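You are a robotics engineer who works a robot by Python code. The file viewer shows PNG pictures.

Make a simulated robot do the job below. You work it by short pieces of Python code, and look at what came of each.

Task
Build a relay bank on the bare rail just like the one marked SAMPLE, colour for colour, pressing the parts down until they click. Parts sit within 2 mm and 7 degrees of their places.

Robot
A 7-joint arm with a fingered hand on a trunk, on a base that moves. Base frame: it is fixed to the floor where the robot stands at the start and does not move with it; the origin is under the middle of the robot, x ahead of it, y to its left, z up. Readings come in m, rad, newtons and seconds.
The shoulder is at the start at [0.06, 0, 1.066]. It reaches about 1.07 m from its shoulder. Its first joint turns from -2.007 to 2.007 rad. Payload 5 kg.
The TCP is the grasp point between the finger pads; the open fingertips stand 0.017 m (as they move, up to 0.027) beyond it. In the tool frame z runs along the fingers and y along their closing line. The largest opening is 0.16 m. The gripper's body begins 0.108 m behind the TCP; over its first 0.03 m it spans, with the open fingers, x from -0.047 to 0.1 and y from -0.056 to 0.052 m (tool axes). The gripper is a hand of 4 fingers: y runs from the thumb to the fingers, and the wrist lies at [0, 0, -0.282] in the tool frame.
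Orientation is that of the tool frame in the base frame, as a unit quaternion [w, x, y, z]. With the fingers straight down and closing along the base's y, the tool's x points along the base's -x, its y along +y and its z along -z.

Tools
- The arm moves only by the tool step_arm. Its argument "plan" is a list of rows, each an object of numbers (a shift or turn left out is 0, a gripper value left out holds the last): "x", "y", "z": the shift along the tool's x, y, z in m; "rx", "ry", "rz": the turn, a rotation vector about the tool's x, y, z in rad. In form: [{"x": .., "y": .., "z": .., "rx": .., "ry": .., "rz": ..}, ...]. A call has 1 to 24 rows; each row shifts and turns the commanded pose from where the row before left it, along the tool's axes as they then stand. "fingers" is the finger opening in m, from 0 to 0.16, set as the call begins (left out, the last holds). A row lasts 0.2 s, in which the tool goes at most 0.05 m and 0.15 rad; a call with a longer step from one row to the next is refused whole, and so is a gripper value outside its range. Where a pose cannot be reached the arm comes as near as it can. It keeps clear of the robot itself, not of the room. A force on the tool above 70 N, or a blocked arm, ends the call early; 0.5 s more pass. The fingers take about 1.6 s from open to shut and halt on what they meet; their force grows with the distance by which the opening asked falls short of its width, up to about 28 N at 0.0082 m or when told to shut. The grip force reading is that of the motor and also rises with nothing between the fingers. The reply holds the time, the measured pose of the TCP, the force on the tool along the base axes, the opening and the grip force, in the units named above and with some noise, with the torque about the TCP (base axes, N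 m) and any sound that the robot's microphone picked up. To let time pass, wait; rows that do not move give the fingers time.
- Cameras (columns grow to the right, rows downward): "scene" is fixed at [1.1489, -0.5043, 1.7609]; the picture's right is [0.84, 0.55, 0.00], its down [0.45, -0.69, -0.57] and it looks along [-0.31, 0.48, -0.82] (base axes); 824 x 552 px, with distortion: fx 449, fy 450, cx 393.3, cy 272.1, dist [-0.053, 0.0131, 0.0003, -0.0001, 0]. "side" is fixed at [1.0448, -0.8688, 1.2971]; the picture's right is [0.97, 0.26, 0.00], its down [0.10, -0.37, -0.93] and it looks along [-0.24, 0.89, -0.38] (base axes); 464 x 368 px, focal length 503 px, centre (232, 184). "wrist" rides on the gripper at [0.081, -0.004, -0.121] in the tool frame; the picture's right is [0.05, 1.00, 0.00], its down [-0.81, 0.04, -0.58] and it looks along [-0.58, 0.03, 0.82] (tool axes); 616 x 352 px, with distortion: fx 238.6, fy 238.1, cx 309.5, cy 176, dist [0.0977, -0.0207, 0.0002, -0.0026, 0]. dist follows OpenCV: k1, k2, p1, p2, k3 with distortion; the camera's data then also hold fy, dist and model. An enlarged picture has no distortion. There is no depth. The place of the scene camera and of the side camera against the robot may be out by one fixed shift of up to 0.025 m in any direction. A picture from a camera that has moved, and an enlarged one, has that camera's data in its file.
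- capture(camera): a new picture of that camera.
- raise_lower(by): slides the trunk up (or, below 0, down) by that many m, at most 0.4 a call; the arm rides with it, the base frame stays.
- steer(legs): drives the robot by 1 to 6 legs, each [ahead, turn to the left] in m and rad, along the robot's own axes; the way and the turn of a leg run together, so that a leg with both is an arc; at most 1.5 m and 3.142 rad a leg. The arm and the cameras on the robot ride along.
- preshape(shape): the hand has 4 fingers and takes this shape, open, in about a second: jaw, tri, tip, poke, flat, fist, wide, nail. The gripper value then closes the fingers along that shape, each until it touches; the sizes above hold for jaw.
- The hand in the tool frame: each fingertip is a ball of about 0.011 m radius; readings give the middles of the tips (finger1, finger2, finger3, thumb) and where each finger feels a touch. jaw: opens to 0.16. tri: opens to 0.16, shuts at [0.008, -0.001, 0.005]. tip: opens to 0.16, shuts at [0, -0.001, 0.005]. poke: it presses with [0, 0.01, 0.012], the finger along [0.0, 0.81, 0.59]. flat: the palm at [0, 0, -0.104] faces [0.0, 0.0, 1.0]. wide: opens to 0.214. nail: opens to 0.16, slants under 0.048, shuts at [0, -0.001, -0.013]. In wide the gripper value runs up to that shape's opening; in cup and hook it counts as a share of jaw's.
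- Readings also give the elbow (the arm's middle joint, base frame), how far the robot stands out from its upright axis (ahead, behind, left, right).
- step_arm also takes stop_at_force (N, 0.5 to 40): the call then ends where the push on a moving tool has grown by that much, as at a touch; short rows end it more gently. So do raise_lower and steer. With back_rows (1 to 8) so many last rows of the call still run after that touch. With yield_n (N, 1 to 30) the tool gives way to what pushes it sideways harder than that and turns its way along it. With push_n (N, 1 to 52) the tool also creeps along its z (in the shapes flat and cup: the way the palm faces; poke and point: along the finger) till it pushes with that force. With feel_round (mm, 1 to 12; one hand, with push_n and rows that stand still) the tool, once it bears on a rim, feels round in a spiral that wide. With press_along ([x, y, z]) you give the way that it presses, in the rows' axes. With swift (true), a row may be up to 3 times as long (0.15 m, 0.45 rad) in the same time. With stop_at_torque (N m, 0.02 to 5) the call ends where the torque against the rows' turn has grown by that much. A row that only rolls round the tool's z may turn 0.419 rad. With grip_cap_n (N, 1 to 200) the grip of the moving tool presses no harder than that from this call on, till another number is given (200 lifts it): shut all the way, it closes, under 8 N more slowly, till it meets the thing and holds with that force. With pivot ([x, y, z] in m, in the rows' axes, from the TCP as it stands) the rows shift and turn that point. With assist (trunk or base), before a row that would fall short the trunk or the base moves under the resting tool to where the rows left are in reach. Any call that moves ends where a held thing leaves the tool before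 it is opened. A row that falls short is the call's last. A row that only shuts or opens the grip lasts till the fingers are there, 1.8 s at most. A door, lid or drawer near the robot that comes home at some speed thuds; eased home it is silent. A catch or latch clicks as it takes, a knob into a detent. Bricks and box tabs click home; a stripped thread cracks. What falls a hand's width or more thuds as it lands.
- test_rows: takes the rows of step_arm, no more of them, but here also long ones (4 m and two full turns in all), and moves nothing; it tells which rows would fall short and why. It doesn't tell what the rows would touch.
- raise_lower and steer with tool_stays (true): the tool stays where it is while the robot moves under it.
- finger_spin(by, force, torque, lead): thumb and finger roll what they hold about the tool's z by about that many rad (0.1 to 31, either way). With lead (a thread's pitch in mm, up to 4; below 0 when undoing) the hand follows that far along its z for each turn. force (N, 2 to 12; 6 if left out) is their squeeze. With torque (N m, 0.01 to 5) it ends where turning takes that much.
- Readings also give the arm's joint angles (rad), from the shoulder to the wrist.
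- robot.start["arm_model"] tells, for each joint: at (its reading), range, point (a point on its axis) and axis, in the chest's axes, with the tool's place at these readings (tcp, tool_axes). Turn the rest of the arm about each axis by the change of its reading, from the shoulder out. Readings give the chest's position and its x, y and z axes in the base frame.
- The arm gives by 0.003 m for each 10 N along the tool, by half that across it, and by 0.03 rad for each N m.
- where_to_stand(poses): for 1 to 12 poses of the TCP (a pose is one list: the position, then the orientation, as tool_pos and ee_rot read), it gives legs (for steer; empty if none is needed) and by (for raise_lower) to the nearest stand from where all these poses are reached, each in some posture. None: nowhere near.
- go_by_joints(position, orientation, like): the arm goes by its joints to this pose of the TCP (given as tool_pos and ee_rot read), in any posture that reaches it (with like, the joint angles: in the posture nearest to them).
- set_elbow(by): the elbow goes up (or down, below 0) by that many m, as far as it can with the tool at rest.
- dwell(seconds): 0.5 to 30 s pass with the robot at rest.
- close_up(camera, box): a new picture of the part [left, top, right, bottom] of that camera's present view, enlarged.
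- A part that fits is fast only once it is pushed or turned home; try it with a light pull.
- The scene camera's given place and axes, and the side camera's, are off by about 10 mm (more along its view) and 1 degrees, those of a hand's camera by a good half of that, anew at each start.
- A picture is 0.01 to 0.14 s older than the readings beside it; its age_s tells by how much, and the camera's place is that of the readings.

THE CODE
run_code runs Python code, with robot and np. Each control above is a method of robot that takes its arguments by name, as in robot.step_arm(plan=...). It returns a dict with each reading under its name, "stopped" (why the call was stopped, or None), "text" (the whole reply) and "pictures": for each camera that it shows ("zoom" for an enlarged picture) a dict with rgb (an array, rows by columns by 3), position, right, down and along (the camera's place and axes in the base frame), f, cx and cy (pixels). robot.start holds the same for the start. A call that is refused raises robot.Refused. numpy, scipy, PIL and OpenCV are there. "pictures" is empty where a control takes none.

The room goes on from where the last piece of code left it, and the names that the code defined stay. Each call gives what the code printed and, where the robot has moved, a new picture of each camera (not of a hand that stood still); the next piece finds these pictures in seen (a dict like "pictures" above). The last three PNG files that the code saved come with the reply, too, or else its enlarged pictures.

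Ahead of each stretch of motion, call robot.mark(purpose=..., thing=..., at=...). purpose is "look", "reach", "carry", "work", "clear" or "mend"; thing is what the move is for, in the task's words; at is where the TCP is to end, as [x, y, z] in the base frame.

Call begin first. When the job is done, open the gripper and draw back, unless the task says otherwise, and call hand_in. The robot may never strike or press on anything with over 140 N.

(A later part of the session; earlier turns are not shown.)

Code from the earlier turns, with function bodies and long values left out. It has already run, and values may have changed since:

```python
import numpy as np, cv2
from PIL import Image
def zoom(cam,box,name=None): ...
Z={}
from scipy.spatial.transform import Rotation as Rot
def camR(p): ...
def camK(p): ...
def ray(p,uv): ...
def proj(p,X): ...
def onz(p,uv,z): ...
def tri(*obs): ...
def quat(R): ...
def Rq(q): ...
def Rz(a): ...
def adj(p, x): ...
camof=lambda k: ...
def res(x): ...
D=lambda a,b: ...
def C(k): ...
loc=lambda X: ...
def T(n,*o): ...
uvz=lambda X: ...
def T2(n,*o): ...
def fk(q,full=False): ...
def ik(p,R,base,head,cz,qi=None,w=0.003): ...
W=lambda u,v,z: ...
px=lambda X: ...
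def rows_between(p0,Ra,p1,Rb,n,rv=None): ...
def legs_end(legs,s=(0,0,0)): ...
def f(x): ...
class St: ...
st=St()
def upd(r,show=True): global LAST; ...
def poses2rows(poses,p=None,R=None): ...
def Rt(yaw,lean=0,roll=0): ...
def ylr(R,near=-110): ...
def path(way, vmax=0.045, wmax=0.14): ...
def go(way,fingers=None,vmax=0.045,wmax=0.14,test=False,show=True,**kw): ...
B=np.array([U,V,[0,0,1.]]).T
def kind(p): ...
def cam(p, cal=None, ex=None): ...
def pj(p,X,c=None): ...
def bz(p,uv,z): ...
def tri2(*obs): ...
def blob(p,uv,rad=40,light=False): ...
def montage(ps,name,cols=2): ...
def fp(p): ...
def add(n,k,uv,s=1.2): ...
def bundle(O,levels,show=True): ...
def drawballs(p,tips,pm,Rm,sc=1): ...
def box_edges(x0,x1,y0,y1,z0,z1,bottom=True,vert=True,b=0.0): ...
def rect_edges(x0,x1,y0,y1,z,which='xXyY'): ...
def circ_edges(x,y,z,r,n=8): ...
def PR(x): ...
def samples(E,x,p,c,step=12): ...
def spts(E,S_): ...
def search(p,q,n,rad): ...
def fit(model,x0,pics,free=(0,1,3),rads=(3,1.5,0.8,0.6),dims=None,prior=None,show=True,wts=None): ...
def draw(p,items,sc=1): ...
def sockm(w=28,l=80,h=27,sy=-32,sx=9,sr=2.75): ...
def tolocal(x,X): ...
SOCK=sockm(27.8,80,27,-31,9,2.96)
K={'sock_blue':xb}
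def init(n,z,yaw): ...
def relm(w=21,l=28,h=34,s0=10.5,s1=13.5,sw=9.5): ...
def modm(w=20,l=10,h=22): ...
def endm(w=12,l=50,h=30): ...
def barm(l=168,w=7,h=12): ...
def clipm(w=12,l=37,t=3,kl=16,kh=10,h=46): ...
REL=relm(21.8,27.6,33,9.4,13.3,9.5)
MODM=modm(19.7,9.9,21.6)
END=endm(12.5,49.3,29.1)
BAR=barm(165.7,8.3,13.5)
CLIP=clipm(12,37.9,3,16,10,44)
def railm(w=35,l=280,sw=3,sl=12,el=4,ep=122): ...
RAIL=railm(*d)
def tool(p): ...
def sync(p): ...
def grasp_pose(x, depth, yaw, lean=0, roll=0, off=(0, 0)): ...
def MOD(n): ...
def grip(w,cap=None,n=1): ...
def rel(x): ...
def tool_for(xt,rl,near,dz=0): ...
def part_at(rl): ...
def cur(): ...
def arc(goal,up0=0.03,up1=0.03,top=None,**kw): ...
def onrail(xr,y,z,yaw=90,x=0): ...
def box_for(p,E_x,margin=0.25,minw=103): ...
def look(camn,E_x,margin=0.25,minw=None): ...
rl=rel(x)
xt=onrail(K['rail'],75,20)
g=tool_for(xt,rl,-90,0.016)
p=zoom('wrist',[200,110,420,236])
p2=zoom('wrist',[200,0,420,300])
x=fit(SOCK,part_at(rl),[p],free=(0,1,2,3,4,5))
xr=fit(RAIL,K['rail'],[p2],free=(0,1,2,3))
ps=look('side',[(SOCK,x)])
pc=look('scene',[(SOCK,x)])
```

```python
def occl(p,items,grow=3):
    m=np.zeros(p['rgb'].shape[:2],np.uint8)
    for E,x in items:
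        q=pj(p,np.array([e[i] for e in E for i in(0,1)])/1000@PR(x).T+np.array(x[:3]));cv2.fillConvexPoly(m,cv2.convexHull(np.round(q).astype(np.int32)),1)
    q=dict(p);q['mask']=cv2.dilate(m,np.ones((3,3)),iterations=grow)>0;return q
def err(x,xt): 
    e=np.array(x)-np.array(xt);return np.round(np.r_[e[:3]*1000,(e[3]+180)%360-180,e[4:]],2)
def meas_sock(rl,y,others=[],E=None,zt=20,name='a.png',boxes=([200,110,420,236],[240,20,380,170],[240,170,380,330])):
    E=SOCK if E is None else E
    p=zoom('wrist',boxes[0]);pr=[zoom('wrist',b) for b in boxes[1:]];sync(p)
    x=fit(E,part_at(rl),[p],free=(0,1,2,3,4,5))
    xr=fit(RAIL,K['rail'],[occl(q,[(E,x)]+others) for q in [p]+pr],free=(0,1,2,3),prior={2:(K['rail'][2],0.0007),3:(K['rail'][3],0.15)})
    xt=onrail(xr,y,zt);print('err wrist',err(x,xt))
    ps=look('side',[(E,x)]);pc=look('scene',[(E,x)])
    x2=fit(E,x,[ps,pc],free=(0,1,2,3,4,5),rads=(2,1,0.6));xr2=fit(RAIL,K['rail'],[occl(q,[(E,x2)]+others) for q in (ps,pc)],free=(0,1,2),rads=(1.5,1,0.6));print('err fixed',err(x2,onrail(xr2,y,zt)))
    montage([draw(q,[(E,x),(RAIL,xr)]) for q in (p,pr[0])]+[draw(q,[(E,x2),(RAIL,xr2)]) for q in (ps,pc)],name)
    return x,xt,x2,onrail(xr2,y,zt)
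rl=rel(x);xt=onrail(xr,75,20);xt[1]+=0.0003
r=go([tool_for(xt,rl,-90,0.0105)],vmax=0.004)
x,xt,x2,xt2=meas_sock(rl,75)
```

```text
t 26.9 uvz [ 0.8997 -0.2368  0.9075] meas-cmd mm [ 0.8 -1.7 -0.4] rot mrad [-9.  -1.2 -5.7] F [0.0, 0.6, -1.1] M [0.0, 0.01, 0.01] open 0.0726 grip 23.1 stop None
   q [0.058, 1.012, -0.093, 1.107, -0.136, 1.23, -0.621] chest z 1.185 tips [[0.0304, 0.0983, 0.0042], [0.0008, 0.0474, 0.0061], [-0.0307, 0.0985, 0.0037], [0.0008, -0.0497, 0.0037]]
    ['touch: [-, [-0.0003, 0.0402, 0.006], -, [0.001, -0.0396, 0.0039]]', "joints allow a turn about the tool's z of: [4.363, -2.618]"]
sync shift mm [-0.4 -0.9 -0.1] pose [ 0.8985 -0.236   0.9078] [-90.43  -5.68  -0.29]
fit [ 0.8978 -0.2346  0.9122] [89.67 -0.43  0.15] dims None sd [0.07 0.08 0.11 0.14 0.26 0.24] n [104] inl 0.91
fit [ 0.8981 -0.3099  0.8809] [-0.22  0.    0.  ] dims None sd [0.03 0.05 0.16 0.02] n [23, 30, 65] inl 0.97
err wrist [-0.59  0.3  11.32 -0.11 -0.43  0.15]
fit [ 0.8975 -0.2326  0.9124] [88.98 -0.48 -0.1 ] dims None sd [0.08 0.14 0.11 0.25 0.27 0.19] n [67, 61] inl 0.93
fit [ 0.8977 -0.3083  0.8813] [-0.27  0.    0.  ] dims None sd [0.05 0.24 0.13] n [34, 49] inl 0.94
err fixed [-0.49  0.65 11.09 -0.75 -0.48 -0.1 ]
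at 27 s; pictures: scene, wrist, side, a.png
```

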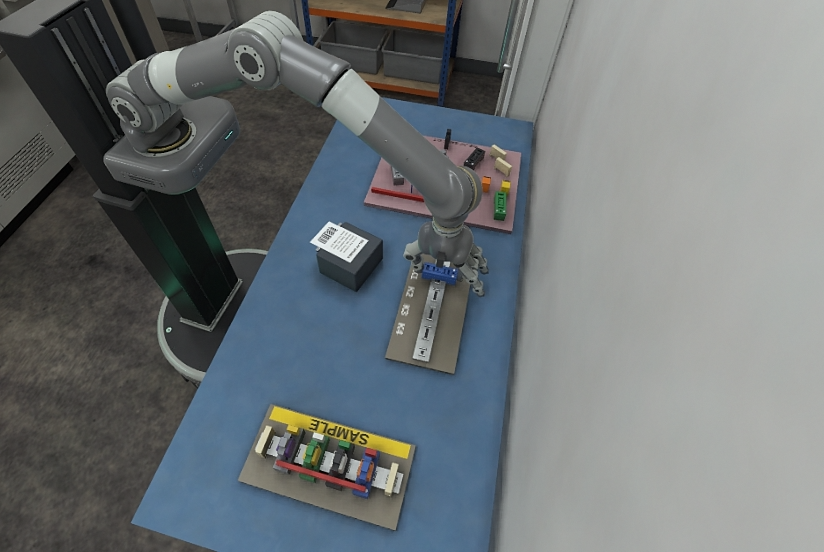

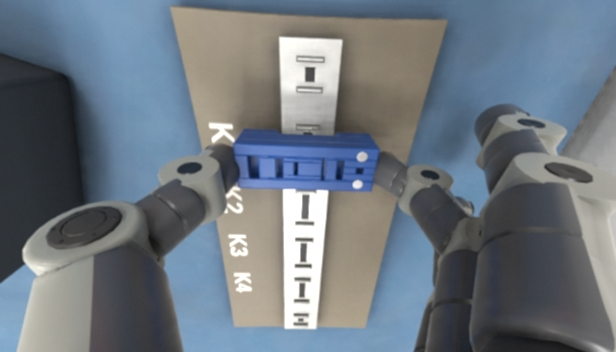

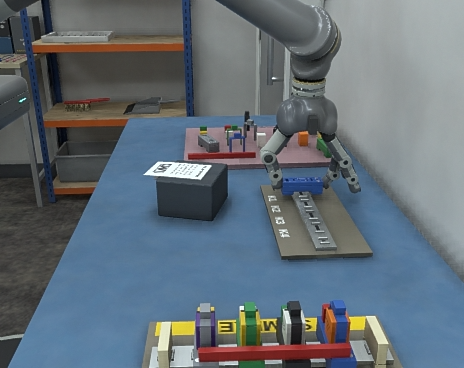

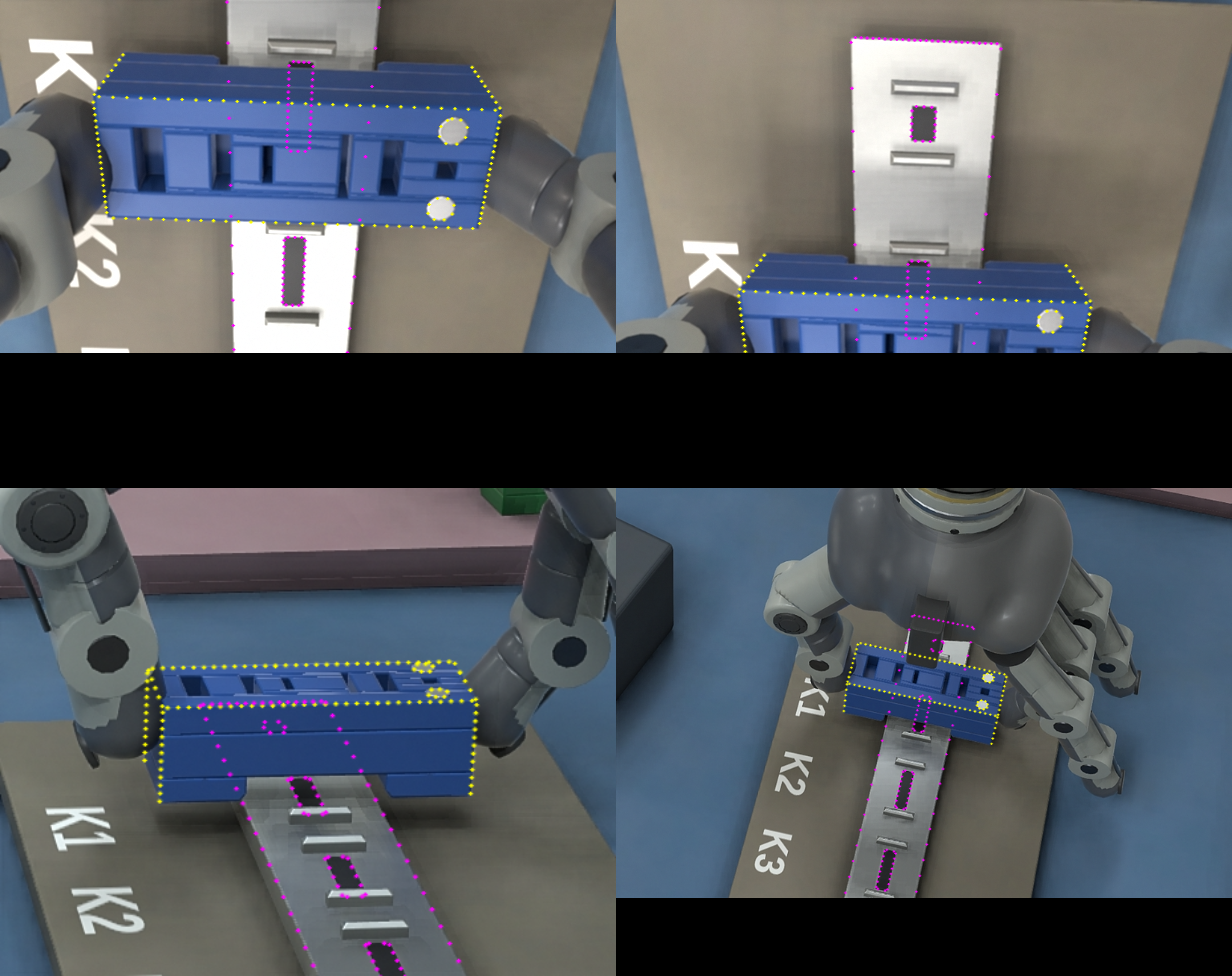

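```python
def steps(ds,show=True,**kw):
    # ds: list of (du,dv,dz) in mm, one row each
    ps=[];p=st.p.copy()
    for d in ds: p=p+B@np.array(d[:3],float)/1000;ps.append((p.copy(),st.R))
    r=robot.step_arm(plan=poses2rows(ps),**kw);st.p=p;upd(r,show)
    if r['stopped'] or 'push_n' in kw: st.p=np.array(r['tool_pos'])
    return r
robot.mark(purpose='work',thing='blue socket',at=list(W(*tool_for(xt,rel(x),-90)[:3])))
r=steps([(0.5,-0.4,-2),(0,0,-3),(0,0,-3),(0,0,-2),(0,0,-2),(0,0,-2),(0,0,-2),(0,0,-2)],stop_at_force=14)
x,xt,x2,xt2=meas_sock(rl,75)
```

```text
t 29.3 uvz [ 0.8984 -0.2376  0.9002] meas-cmd mm [-0.6 -1.2 10.4] rot mrad [ 8.1 -2.8  1.8] F [-0.6, -0.3, 3.0] M [0.02, -0.01, 0.06] open 0.0726 grip 22.1 stop stopped in row 8: the force on the tool changed by as much as was asked; the commanded pose now lies on the row's line, as far along as the tool got
   q [0.066, 1.028, -0.086, 1.1, -0.131, 1.222, -0.628] chest z 1.1849 tips [[0.0297, 0.0965, 0.0033], [0.0008, 0.0474, 0.0061], [-0.0306, 0.0974, 0.0036], [0.0008, -0.0497, 0.0037]]
    ['touch: [-, [-0.0004, 0.0395, 0.0056], -, [0.0003, -0.0404, 0.0049]]', "joints allow a turn about the tool's z of: [4.363, -2.618]", "stopped in row 8: the force on the tool changed by as much as was asked; the commanded pose now lies on the row's line, as far along as the tool got"]
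sync shift mm [ 0.1 -0.5 -1.3] pose [ 0.8985 -0.2381  0.8989] [-90.22  -6.07  -0.37]
fit [ 0.8976 -0.2373  0.9047] [90.04  6.18 -0.57] dims None sd [0.09 0.1  0.18 0.22 0.29 0.31] n [103] inl 0.83
fit [ 0.8975 -0.3095  0.8806] [-0.17  0.    0.  ] dims None sd [0.03 0.05 0.14 0.02] n [23, 35, 61] inl 0.95
err wrist [-0.08 -2.73  4.03  0.2   6.18 -0.57]
fit [ 0.8981 -0.2356  0.9048] [89.24  5.64 -0.86] dims None sd [0.07 0.13 0.1  0.23 0.29 0.2 ] n [70, 59] inl 0.96
fit [ 0.8977 -0.3083  0.8812] [-0.27  0.    0.  ] dims None sd [0.05 0.25 0.13] n [34, 51] inl 0.89
err fixed [ 0.09 -2.36  3.52 -0.49  5.64 -0.86]
at 29 s; pictures: scene, wrist, side, a.png
```

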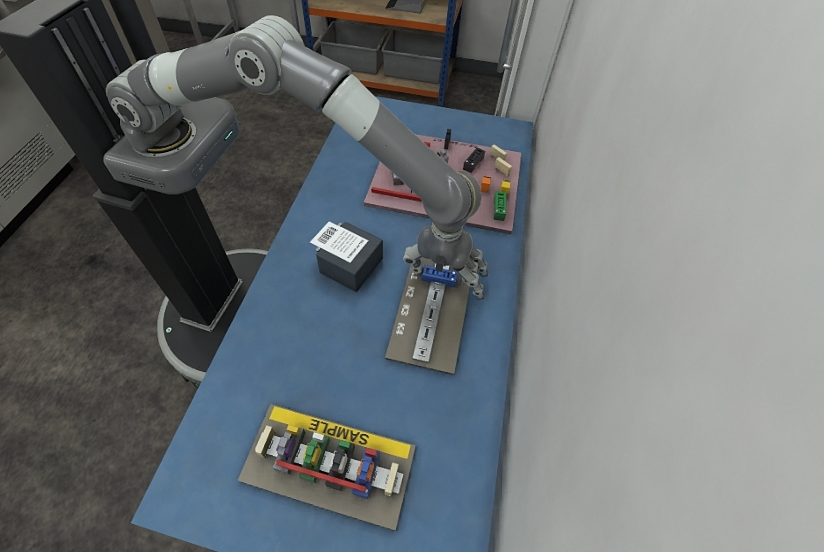

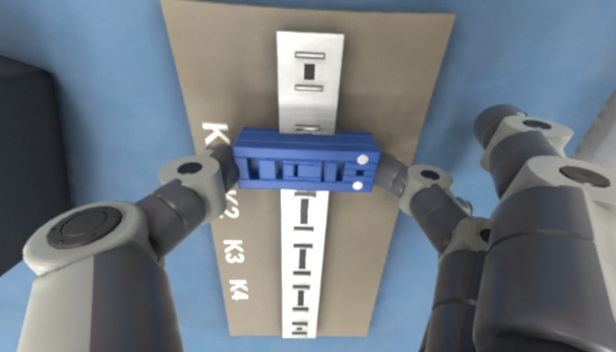

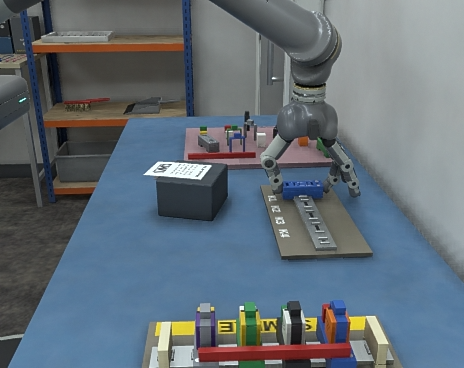

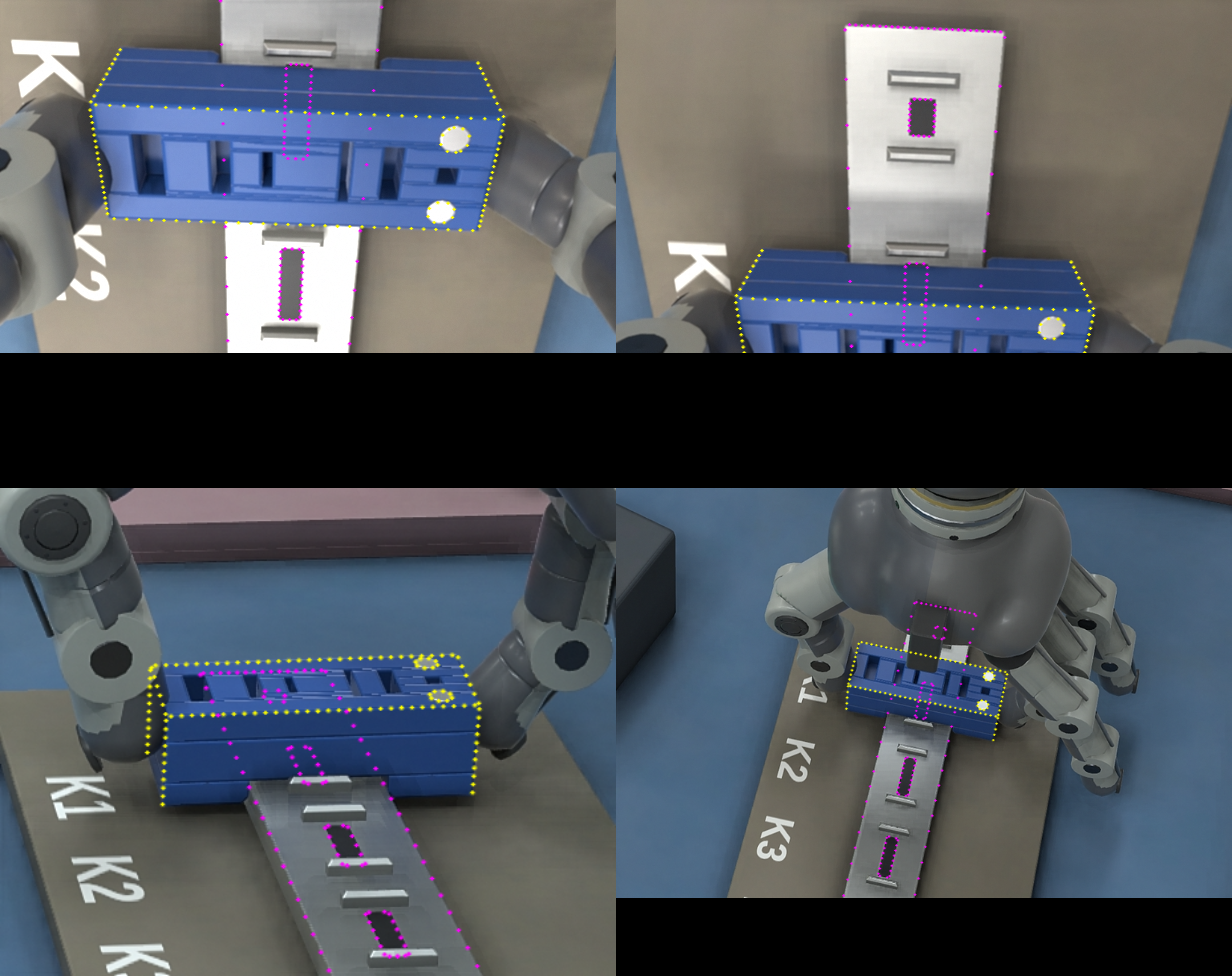

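```python
a=zoom('wrist',[255,105,358,164]);b=look('side',[(SOCK,x)],0.1,40);c=look('scene',[(SOCK,x)],0.1,60)
Image.fromarray(cv2.resize(a['rgb'],None,fx=2,fy=2,interpolation=cv2.INTER_CUBIC)).save('a.png')
Image.fromarray(cv2.resize(b['rgb'],None,fx=2,fy=2,interpolation=cv2.INTER_CUBIC)).save('b.png')
d_=zoom('side',[300,212,345,250]);Image.fromarray(cv2.resize(d_['rgb'],None,fx=2,fy=2,interpolation=cv2.INTER_CUBIC)).save('c.png')
```

```text
at 29 s; pictures: a.png, b.png, c.png
```

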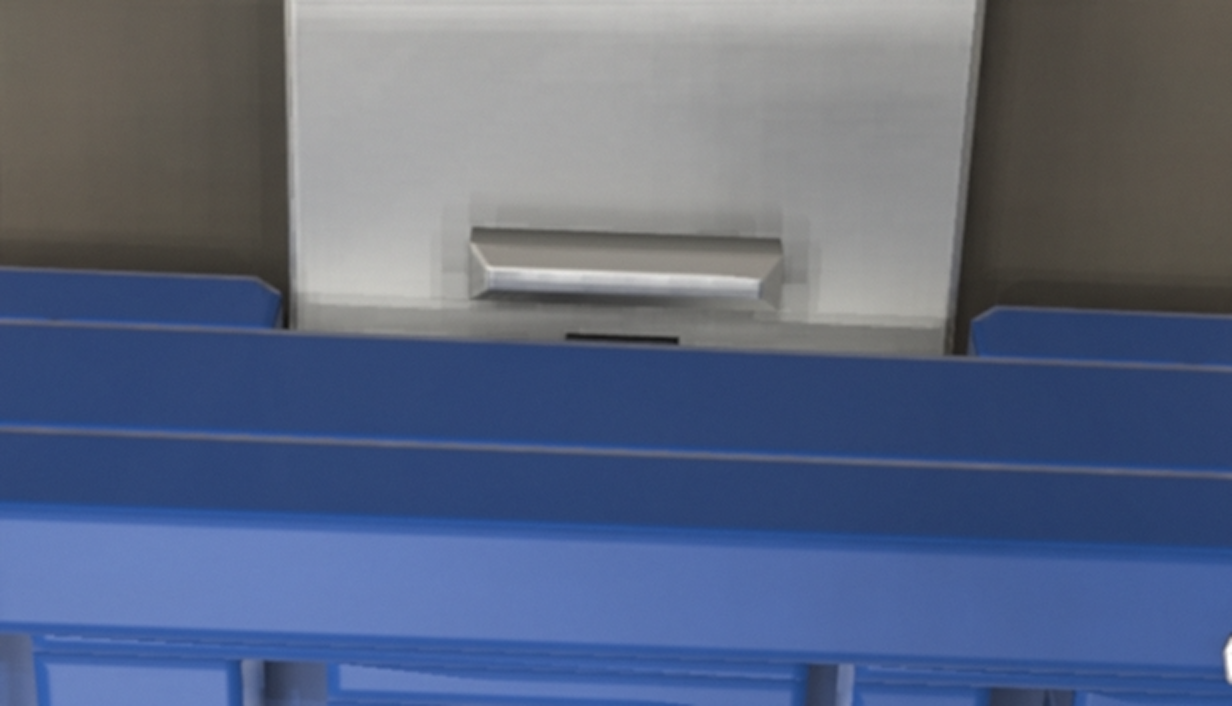

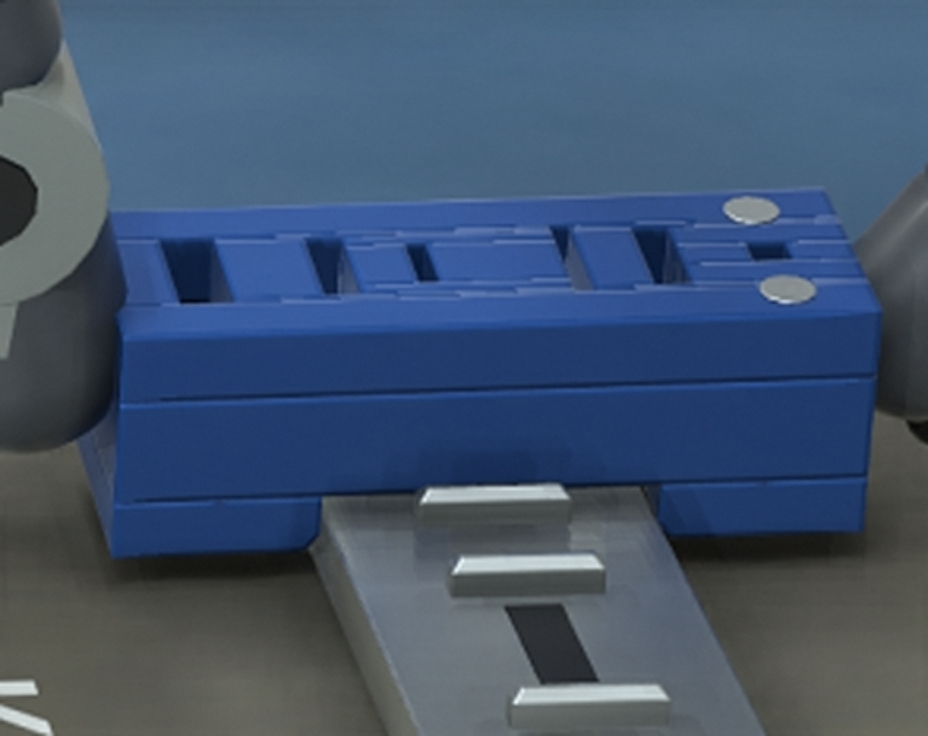

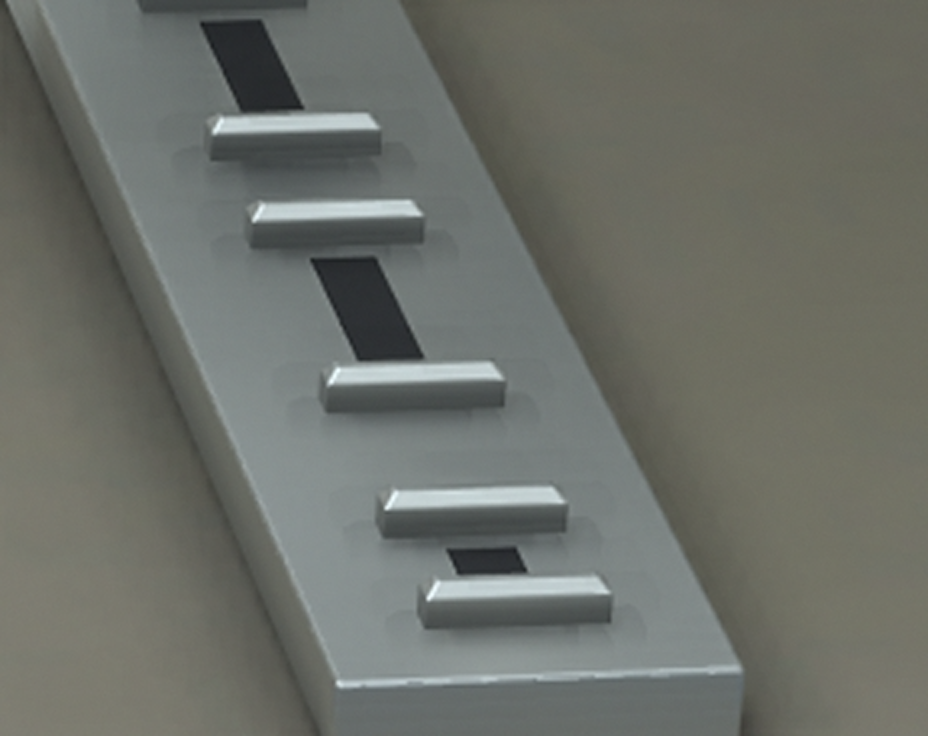

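```python
rl=rel(x);xl=xt.copy()
g=tool_for(xl,rl,-90,0.0040);print(g,cur())
r=go([g],vmax=0.004,wmax=0.04)
x,xt,x2,xt2=meas_sock(rl,75)
```

```text
[  0.8985  -0.2359   0.899  -90.4496   0.1118   0.1752] [  0.8985  -0.2381   0.8989 -90.2205  -6.0715  -0.3672]
t 30.3 uvz [ 0.8995 -0.2374  0.8981] meas-cmd mm [ 1.  -1.5 -0.9] rot mrad [ 1.7 -3.9  2.8] F [2.8, -3.3, 2.1] M [0.03, -0.01, 0.02] open 0.0881 grip 28.3 stop None
   q [-0.01, 1.018, -0.143, 1.122, -0.182, 1.185, -0.543] chest z 1.185 tips [[0.0293, 0.0946, 0.0037], [0.0008, 0.0474, 0.0061], [-0.0297, 0.0954, 0.0034], [0.0005, -0.0484, 0.0039]]
    ['touch: [-, [-0.0003, 0.0395, 0.0062], -, [-0.0008, -0.04, 0.004]]', "joints allow a turn about the tool's z of: [4.363, -2.793]"]
sync shift mm [-0.2 -1.7  0.6] pose [ 0.8983 -0.2376  0.8996] [-90.32   0.    -0.16]
fit [ 0.8977 -0.237   0.9058] [89.8   4.2   0.02] dims None sd [0.09 0.09 0.12 0.23 0.23 0.26] n [105] inl 0.9
fit [ 0.897  -0.3073  0.8819] [-0.38  0.    0.  ] dims None sd [0.03 0.06 0.21 0.02] n [20, 29, 54] inl 0.95
err wrist [ 0.14 -4.77  3.87  0.19  4.2   0.02]
fit [ 0.8984 -0.2349  0.9048] [89.33  3.97 -0.06] dims None sd [0.08 0.13 0.1  0.23 0.29 0.2 ] n [71, 61] inl 0.95
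fit [ 0.8977 -0.3083  0.8813] [-0.27  0.    0.  ] dims None sd [0.04 0.23 0.13] n [33, 51] inl 0.92
err fixed [ 0.35 -1.52  3.58 -0.4   3.97 -0.06]
at 30 s; pictures: scene, wrist, side, a.png
```

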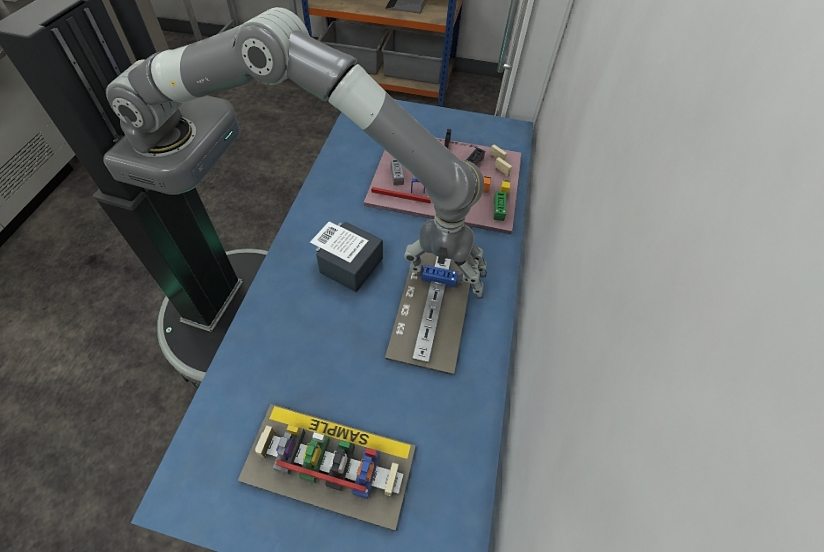

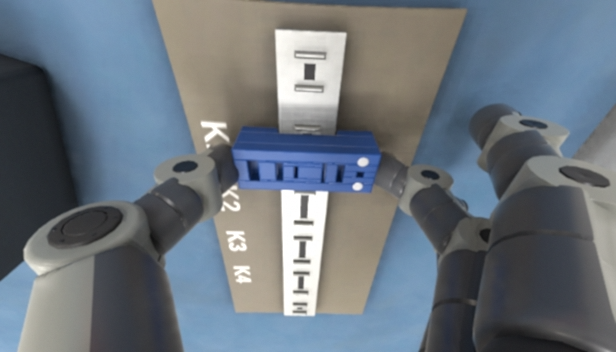

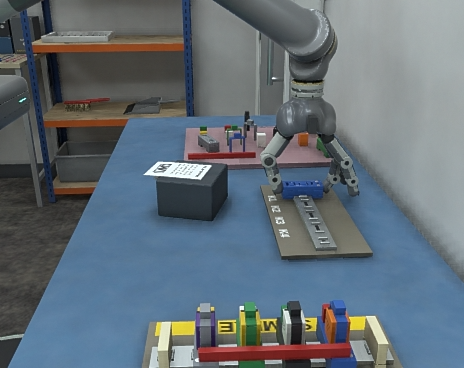

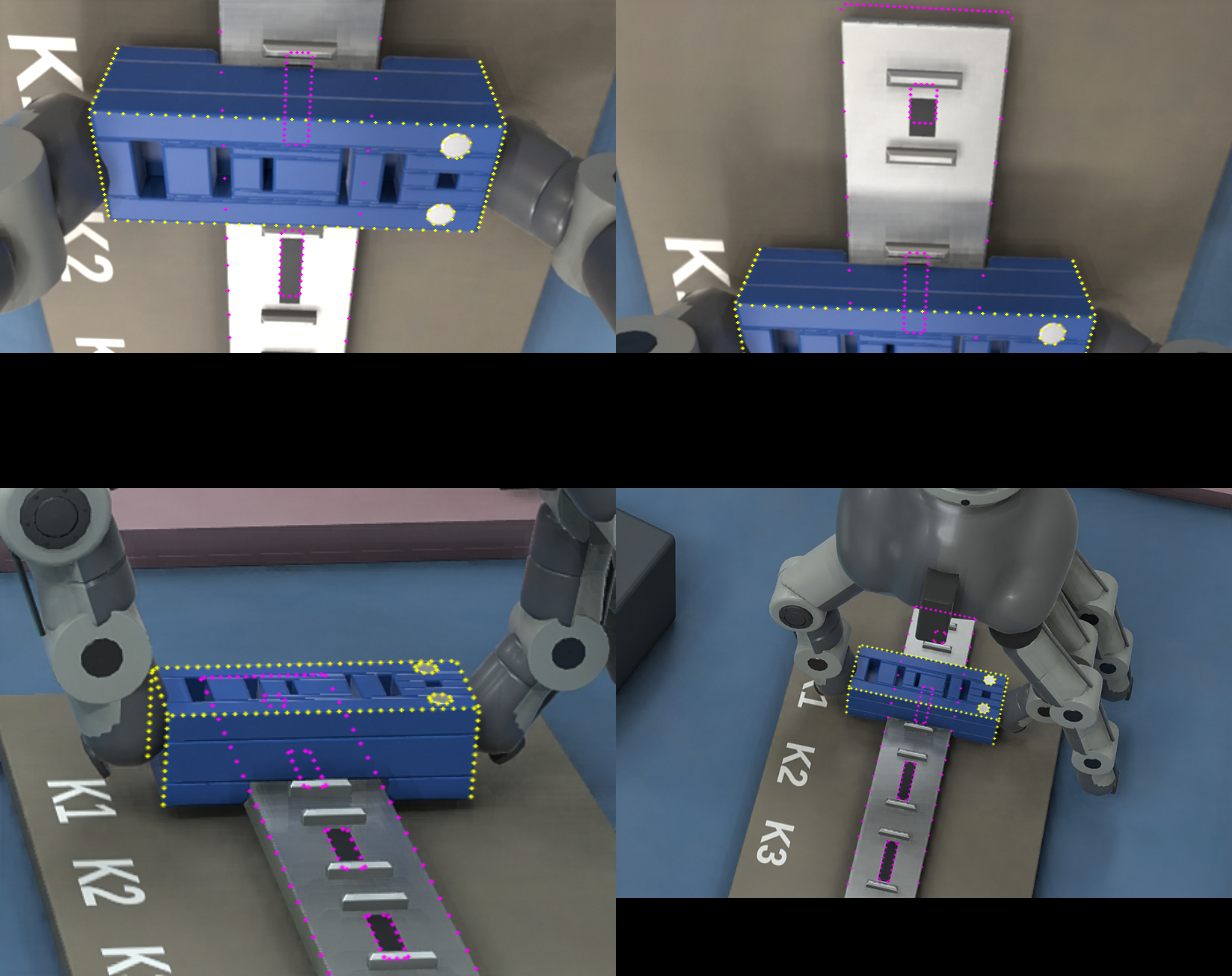

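```python
r=steps([(-0.2,0,-2)]+[(0,0,-2)]*10,stop_at_force=30)
x,xt,x2,xt2=meas_sock(rel(x),75)
```

```text
t 33.2 uvz [ 0.9    -0.2359  0.8947] meas-cmd mm [ 1.9  1.7 17.1] rot mrad [-2.7 -3.4  0.5] F [-3.8, -1.6, 8.0] M [0.0, 0.06, -0.04] open 0.0871 grip 28.3 stop stopped in row 11: the force on the tool changed by as much as was asked; the commanded pose now lies on the row's line, as far along as the tool got
   q [-0.01, 1.026, -0.143, 1.117, -0.18, 1.176, -0.536] chest z 1.1853 tips [[0.0293, 0.0946, 0.0037], [-0.0001, 0.0452, 0.0061], [-0.0297, 0.0954, 0.0034], [0.0002, -0.0501, 0.0041]]
    ['touch: [-, [0.0005, 0.0393, 0.0065], -, [0.0005, -0.0411, 0.0047]]', "joints allow a turn about the tool's z of: [4.189, -2.793]", 'heard: snap', "stopped in row 11: the force on the tool changed by as much as was asked; the commanded pose now lies on the row's line, as far along as the tool got"]
sync shift mm [ 0.5  0.6 -1.5] pose [ 0.9005 -0.2353  0.8932] [-90.23   0.23  -0.41]
fit [ 0.8997 -0.2385  0.9016] [85.19  1.81  6.95] dims None sd [0.13 0.15 0.21 0.32 0.39 0.44] n [59] inl 0.76
fit [ 0.8982 -0.3089  0.8798] [-0.2  0.   0. ] dims None sd [0.03 0.05 0.1  0.02] n [23, 36, 70] inl 0.95
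err wrist [ 1.25 -4.65  1.81 -4.6   1.81  6.95]
fit [ 0.8992 -0.2379  0.9008] [87.69  3.73  9.06] dims None sd [0.13 0.28 0.23 0.47 0.52 0.43] n [39, 35] inl 0.68
fit [ 0.8977 -0.3083  0.8812] [-0.27  0.    0.  ] dims None sd [0.04 0.23 0.13] n [31, 47] inl 0.95
err fixed [ 1.12 -4.66 -0.38 -2.04  3.73  9.06]
at 33 s; pictures: scene, wrist, side, a.png
```

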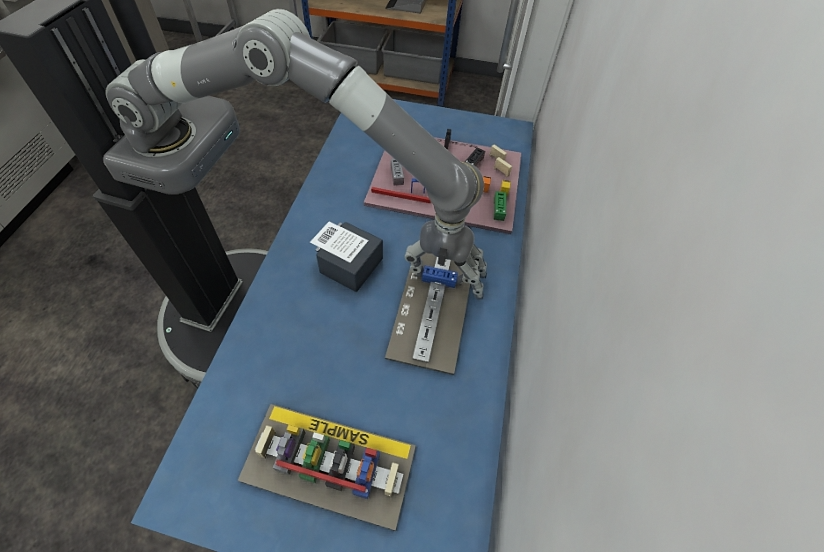

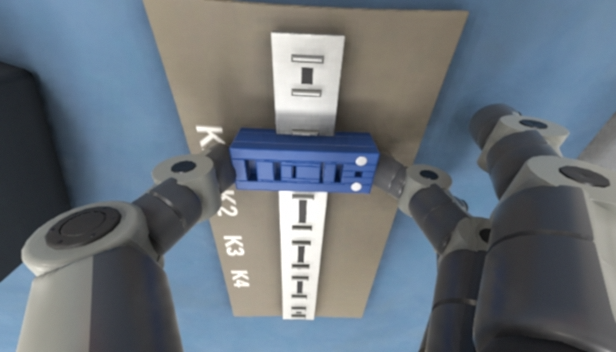

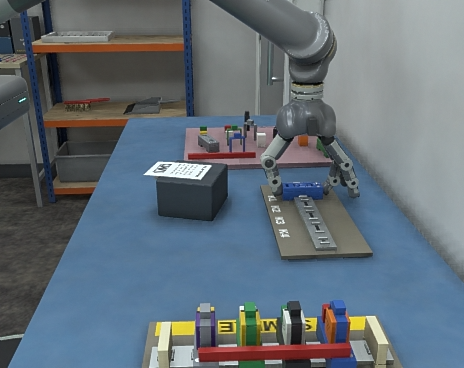

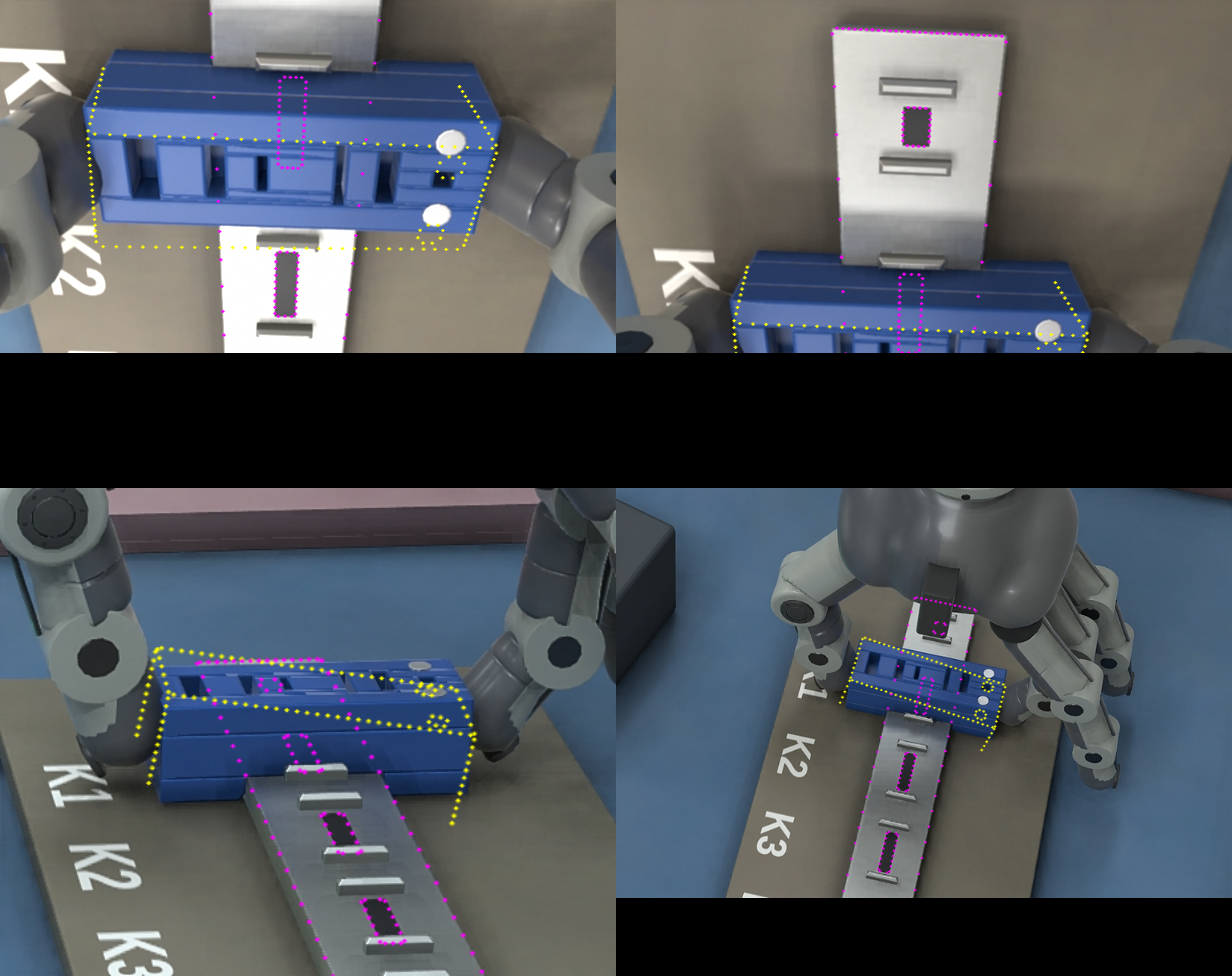

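```python
def seat(E,xt,cams=('wrist','side','scene'),others=[],name='a.png'):
    ps=[look(c,[(E,xt)],0.4) for c in cams];out=[]
    if 'wrist' in cams:
        sync(ps[0]);xw=fit(E,xt,[occl(ps[0],others)],free=(0,1,2,3,4,5));out.append(draw(ps[0],[(E,xw)]));ps=ps[1:]
    xf=fit(E,xt,[occl(q,others) for q in ps],free=(0,1,2,3,4,5),rads=(2,1,0.6));print('seat err fixed',err(xf,xt))
    montage(out+[draw(q,[(E,xf)]) for q in ps],name);return xf
xt=onrail(K['rail'],75,20)
x=seat(SOCK,xt)
r=steps([(0,0,1.5)]*3+[(0,0,0)]*2)
x=seat(SOCK,xt)
```

```text
sync shift mm [0. 0. 0.] pose [ 0.9005 -0.2353  0.8932] [-90.23   0.23  -0.41]
fit [ 0.8987 -0.2341  0.8999] [89.98  0.6  -0.24] dims None sd [0.08 0.09 0.11 0.22 0.25 0.29] n [104] inl 0.85
fit [ 0.8984 -0.2333  0.901 ] [89.39  0.47 -0.3 ] dims None sd [0.08 0.13 0.11 0.25 0.29 0.2 ] n [69, 62] inl 0.95
seat err fixed [ 0.37 -0.01  0.19 -0.34  0.47 -0.3 ]
t 34.2 uvz [ 0.9    -0.236   0.8952] meas-cmd mm [-0.5 -0.7 -2.5] rot mrad [-0.5  2.1 -1.1] F [-2.5, -0.1, 0.0] M [-0.04, 0.05, 0.04] open 0.0871 grip 28.1 stop None
   q [-0.01, 1.025, -0.143, 1.119, -0.18, 1.176, -0.536] chest z 1.1868 tips [[0.0293, 0.0946, 0.0037], [-0.0001, 0.0452, 0.0061], [-0.0297, 0.0954, 0.0034], [0.0002, -0.0501, 0.0041]]
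    ['mean force: [-2.45, 0.39, -0.53]', 'touch: [-, [0.0002, 0.0389, 0.0051], -, [0.0001, -0.0413, 0.0039]]', "joints allow a turn about the tool's z of: [4.363, -2.793]"]
sync shift mm [-0.1  0.  -4.1] pose [ 0.9004 -0.2353  0.8936] [-90.23   0.18  -0.38]
fit [ 0.8987 -0.2341  0.8998] [89.98  0.6  -0.24] dims None sd [0.08 0.09 0.11 0.21 0.25 0.28] n [104] inl 0.85
fit [ 0.8984 -0.2333  0.901 ] [89.37  0.45 -0.32] dims None sd [0.08 0.13 0.1  0.24 0.29 0.2 ] n [69, 62] inl 0.96
seat err fixed [ 0.4  -0.    0.19 -0.36  0.45 -0.32]
at 34 s; pictures: scene, wrist, side, a.png
```

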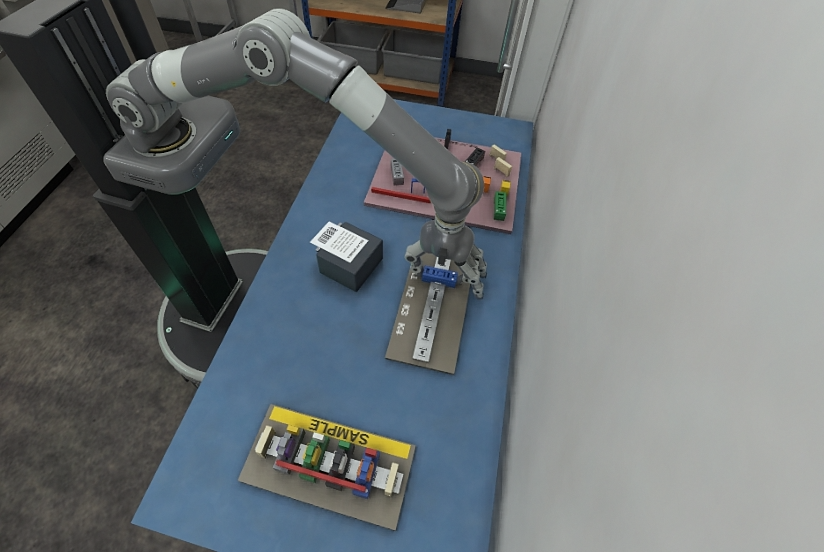

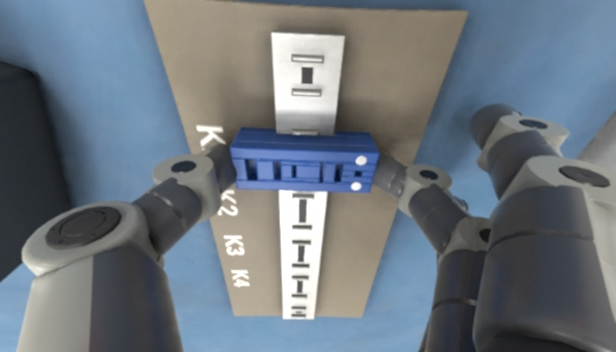

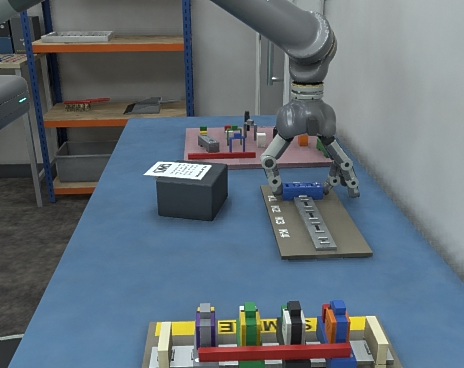

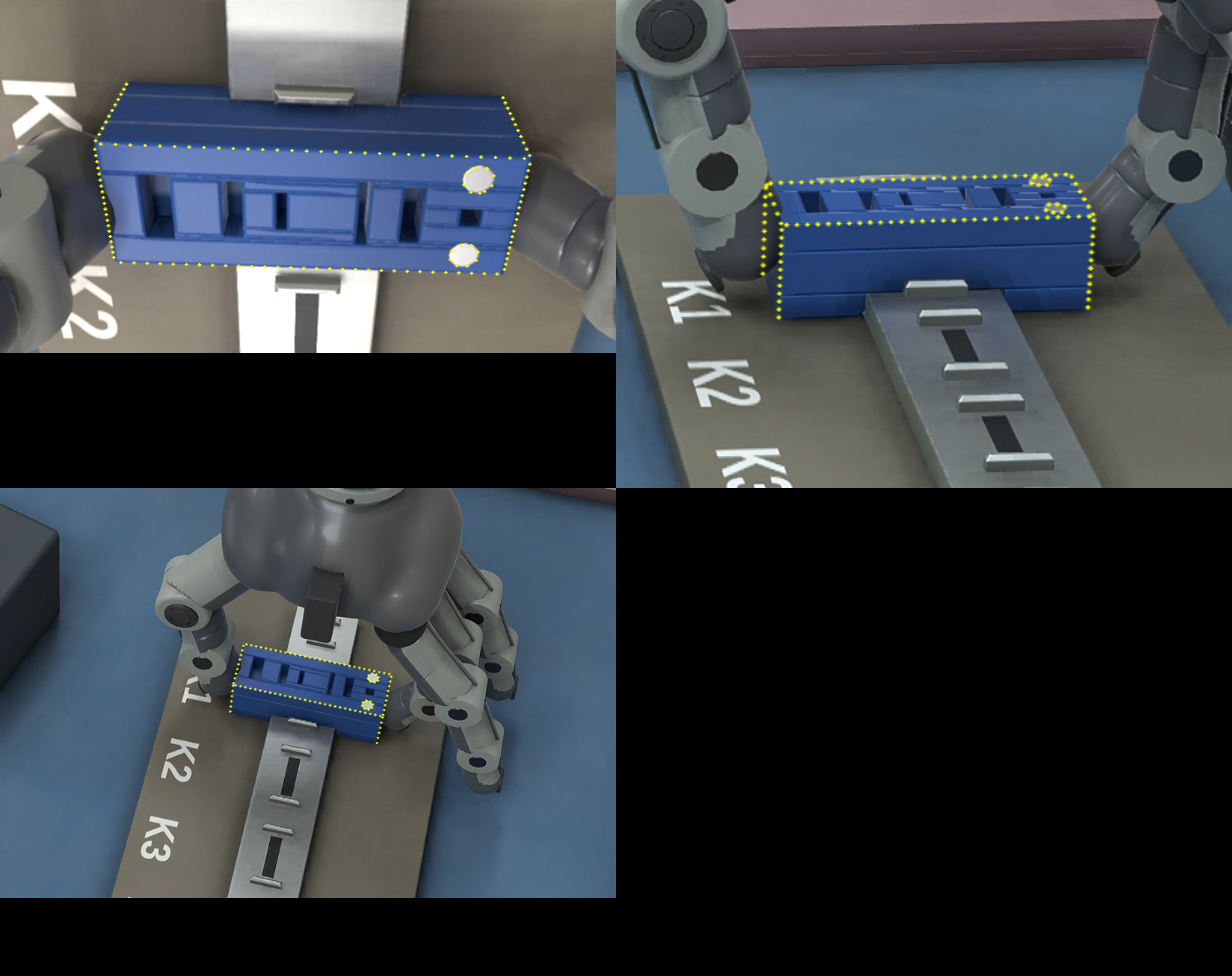

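```python
r=steps([(0,0,1.5)]*2+[(0,0,0)]*2)
x=seat(SOCK,xt,cams=('side','scene'));K['sock_blue']=x
print('wall',[bz(Z['w4_wall'],uv,0.865) for uv in [(270,0),(140,180),(15,350)]])
if abs(x[2]-xt[2])<0.001:
    robot.mark(purpose='clear',thing='blue socket',at=list(st.p+[0,0,0.04]))
    upd(robot.preshape(shape='jaw'))
    p=robot.capture(camera='wrist')['pictures']['wrist'];sync(p)
    xg=K['sock_green'];g=grasp_pose(xg,0.0025,xg[3]-90,0,-13);print(g)
    h=np.array(g);h[2]+=0.045;a=cur();a[2]+=0.035
    print(go([a,((a+h)/2+[0,0,0.025,0,0,0]),h,g],test=True))
```

```text
t 35.1 uvz [ 0.9005 -0.236   0.895 ] meas-cmd mm [ 0.1 -0.7 -1.6] rot mrad [-1.   1.2 -1.1] F [-2.5, 0.2, -7.8] M [0.03, -0.03, -0.01] open 0.0869 grip 27.9 stop None
   q [-0.01, 1.021, -0.143, 1.122, -0.18, 1.175, -0.536] chest z 1.1868 tips [[0.0293, 0.0946, 0.0037], [-0.0005, 0.0453, 0.0069], [-0.0297, 0.0954, 0.0034], [0.0005, -0.0514, 0.0035]]
    ['mean force: [-2.82, -0.45, -6.17]', 'touch: [-, [0.0004, 0.0381, 0.0063], -, [0.0001, -0.0407, 0.0042]]', "joints allow a turn about the tool's z of: [4.363, -2.793]"]
fit [ 0.8984 -0.2333  0.901 ] [89.43  0.44 -0.23] dims None sd [0.08 0.13 0.1  0.24 0.29 0.2 ] n [68, 63] inl 0.94
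seat err fixed [ 0.42 -0.    0.22 -0.3   0.44 -0.23]
wall [array([1.0852, 0.1245, 0.865 ]), array([1.0851, 0.1921, 0.865 ]), array([1.0854, 0.2733, 0.865 ])]
t 36.0 uvz [ 0.9014 -0.2366  0.8983] meas-cmd mm [ 1.  -1.3  1.7] rot mrad [ 1.1 -2.8 -1.1] F [-0.4, 0.1, -0.5] M [0.03, -0.02, -0.02] open 0.1582 grip 0.0 stop None
   q [-0.01, 1.018, -0.143, 1.119, -0.182, 1.178, -0.538] chest z 1.1869 tips [[0.0307, 0.091, 0.0059], [0.0002, 0.0829, 0.0084], [-0.03, 0.0901, 0.0067], [0.0003, -0.0869, 0.0065]]
sync shift mm [ 0.7 -0.9  1.3] pose [ 0.9011 -0.2362  0.8979] [-90.24   0.19  -0.45]
(np.float64(1.0137092192563073), np.float64(0.03165926133047638), np.float64(0.9058183804336479), np.float64(-84.69754174323056), 0, -13)
every row is in reach
fingertips at the last pose, as now bent (base frame): [[1.019, 0.424, 0.92], [1.024, 0.394, 0.916], [1.043, 0.369, 0.92], [0.873, 0.325, 0.881]]
at 36 s; pictures: scene, wrist, side, a.png
```

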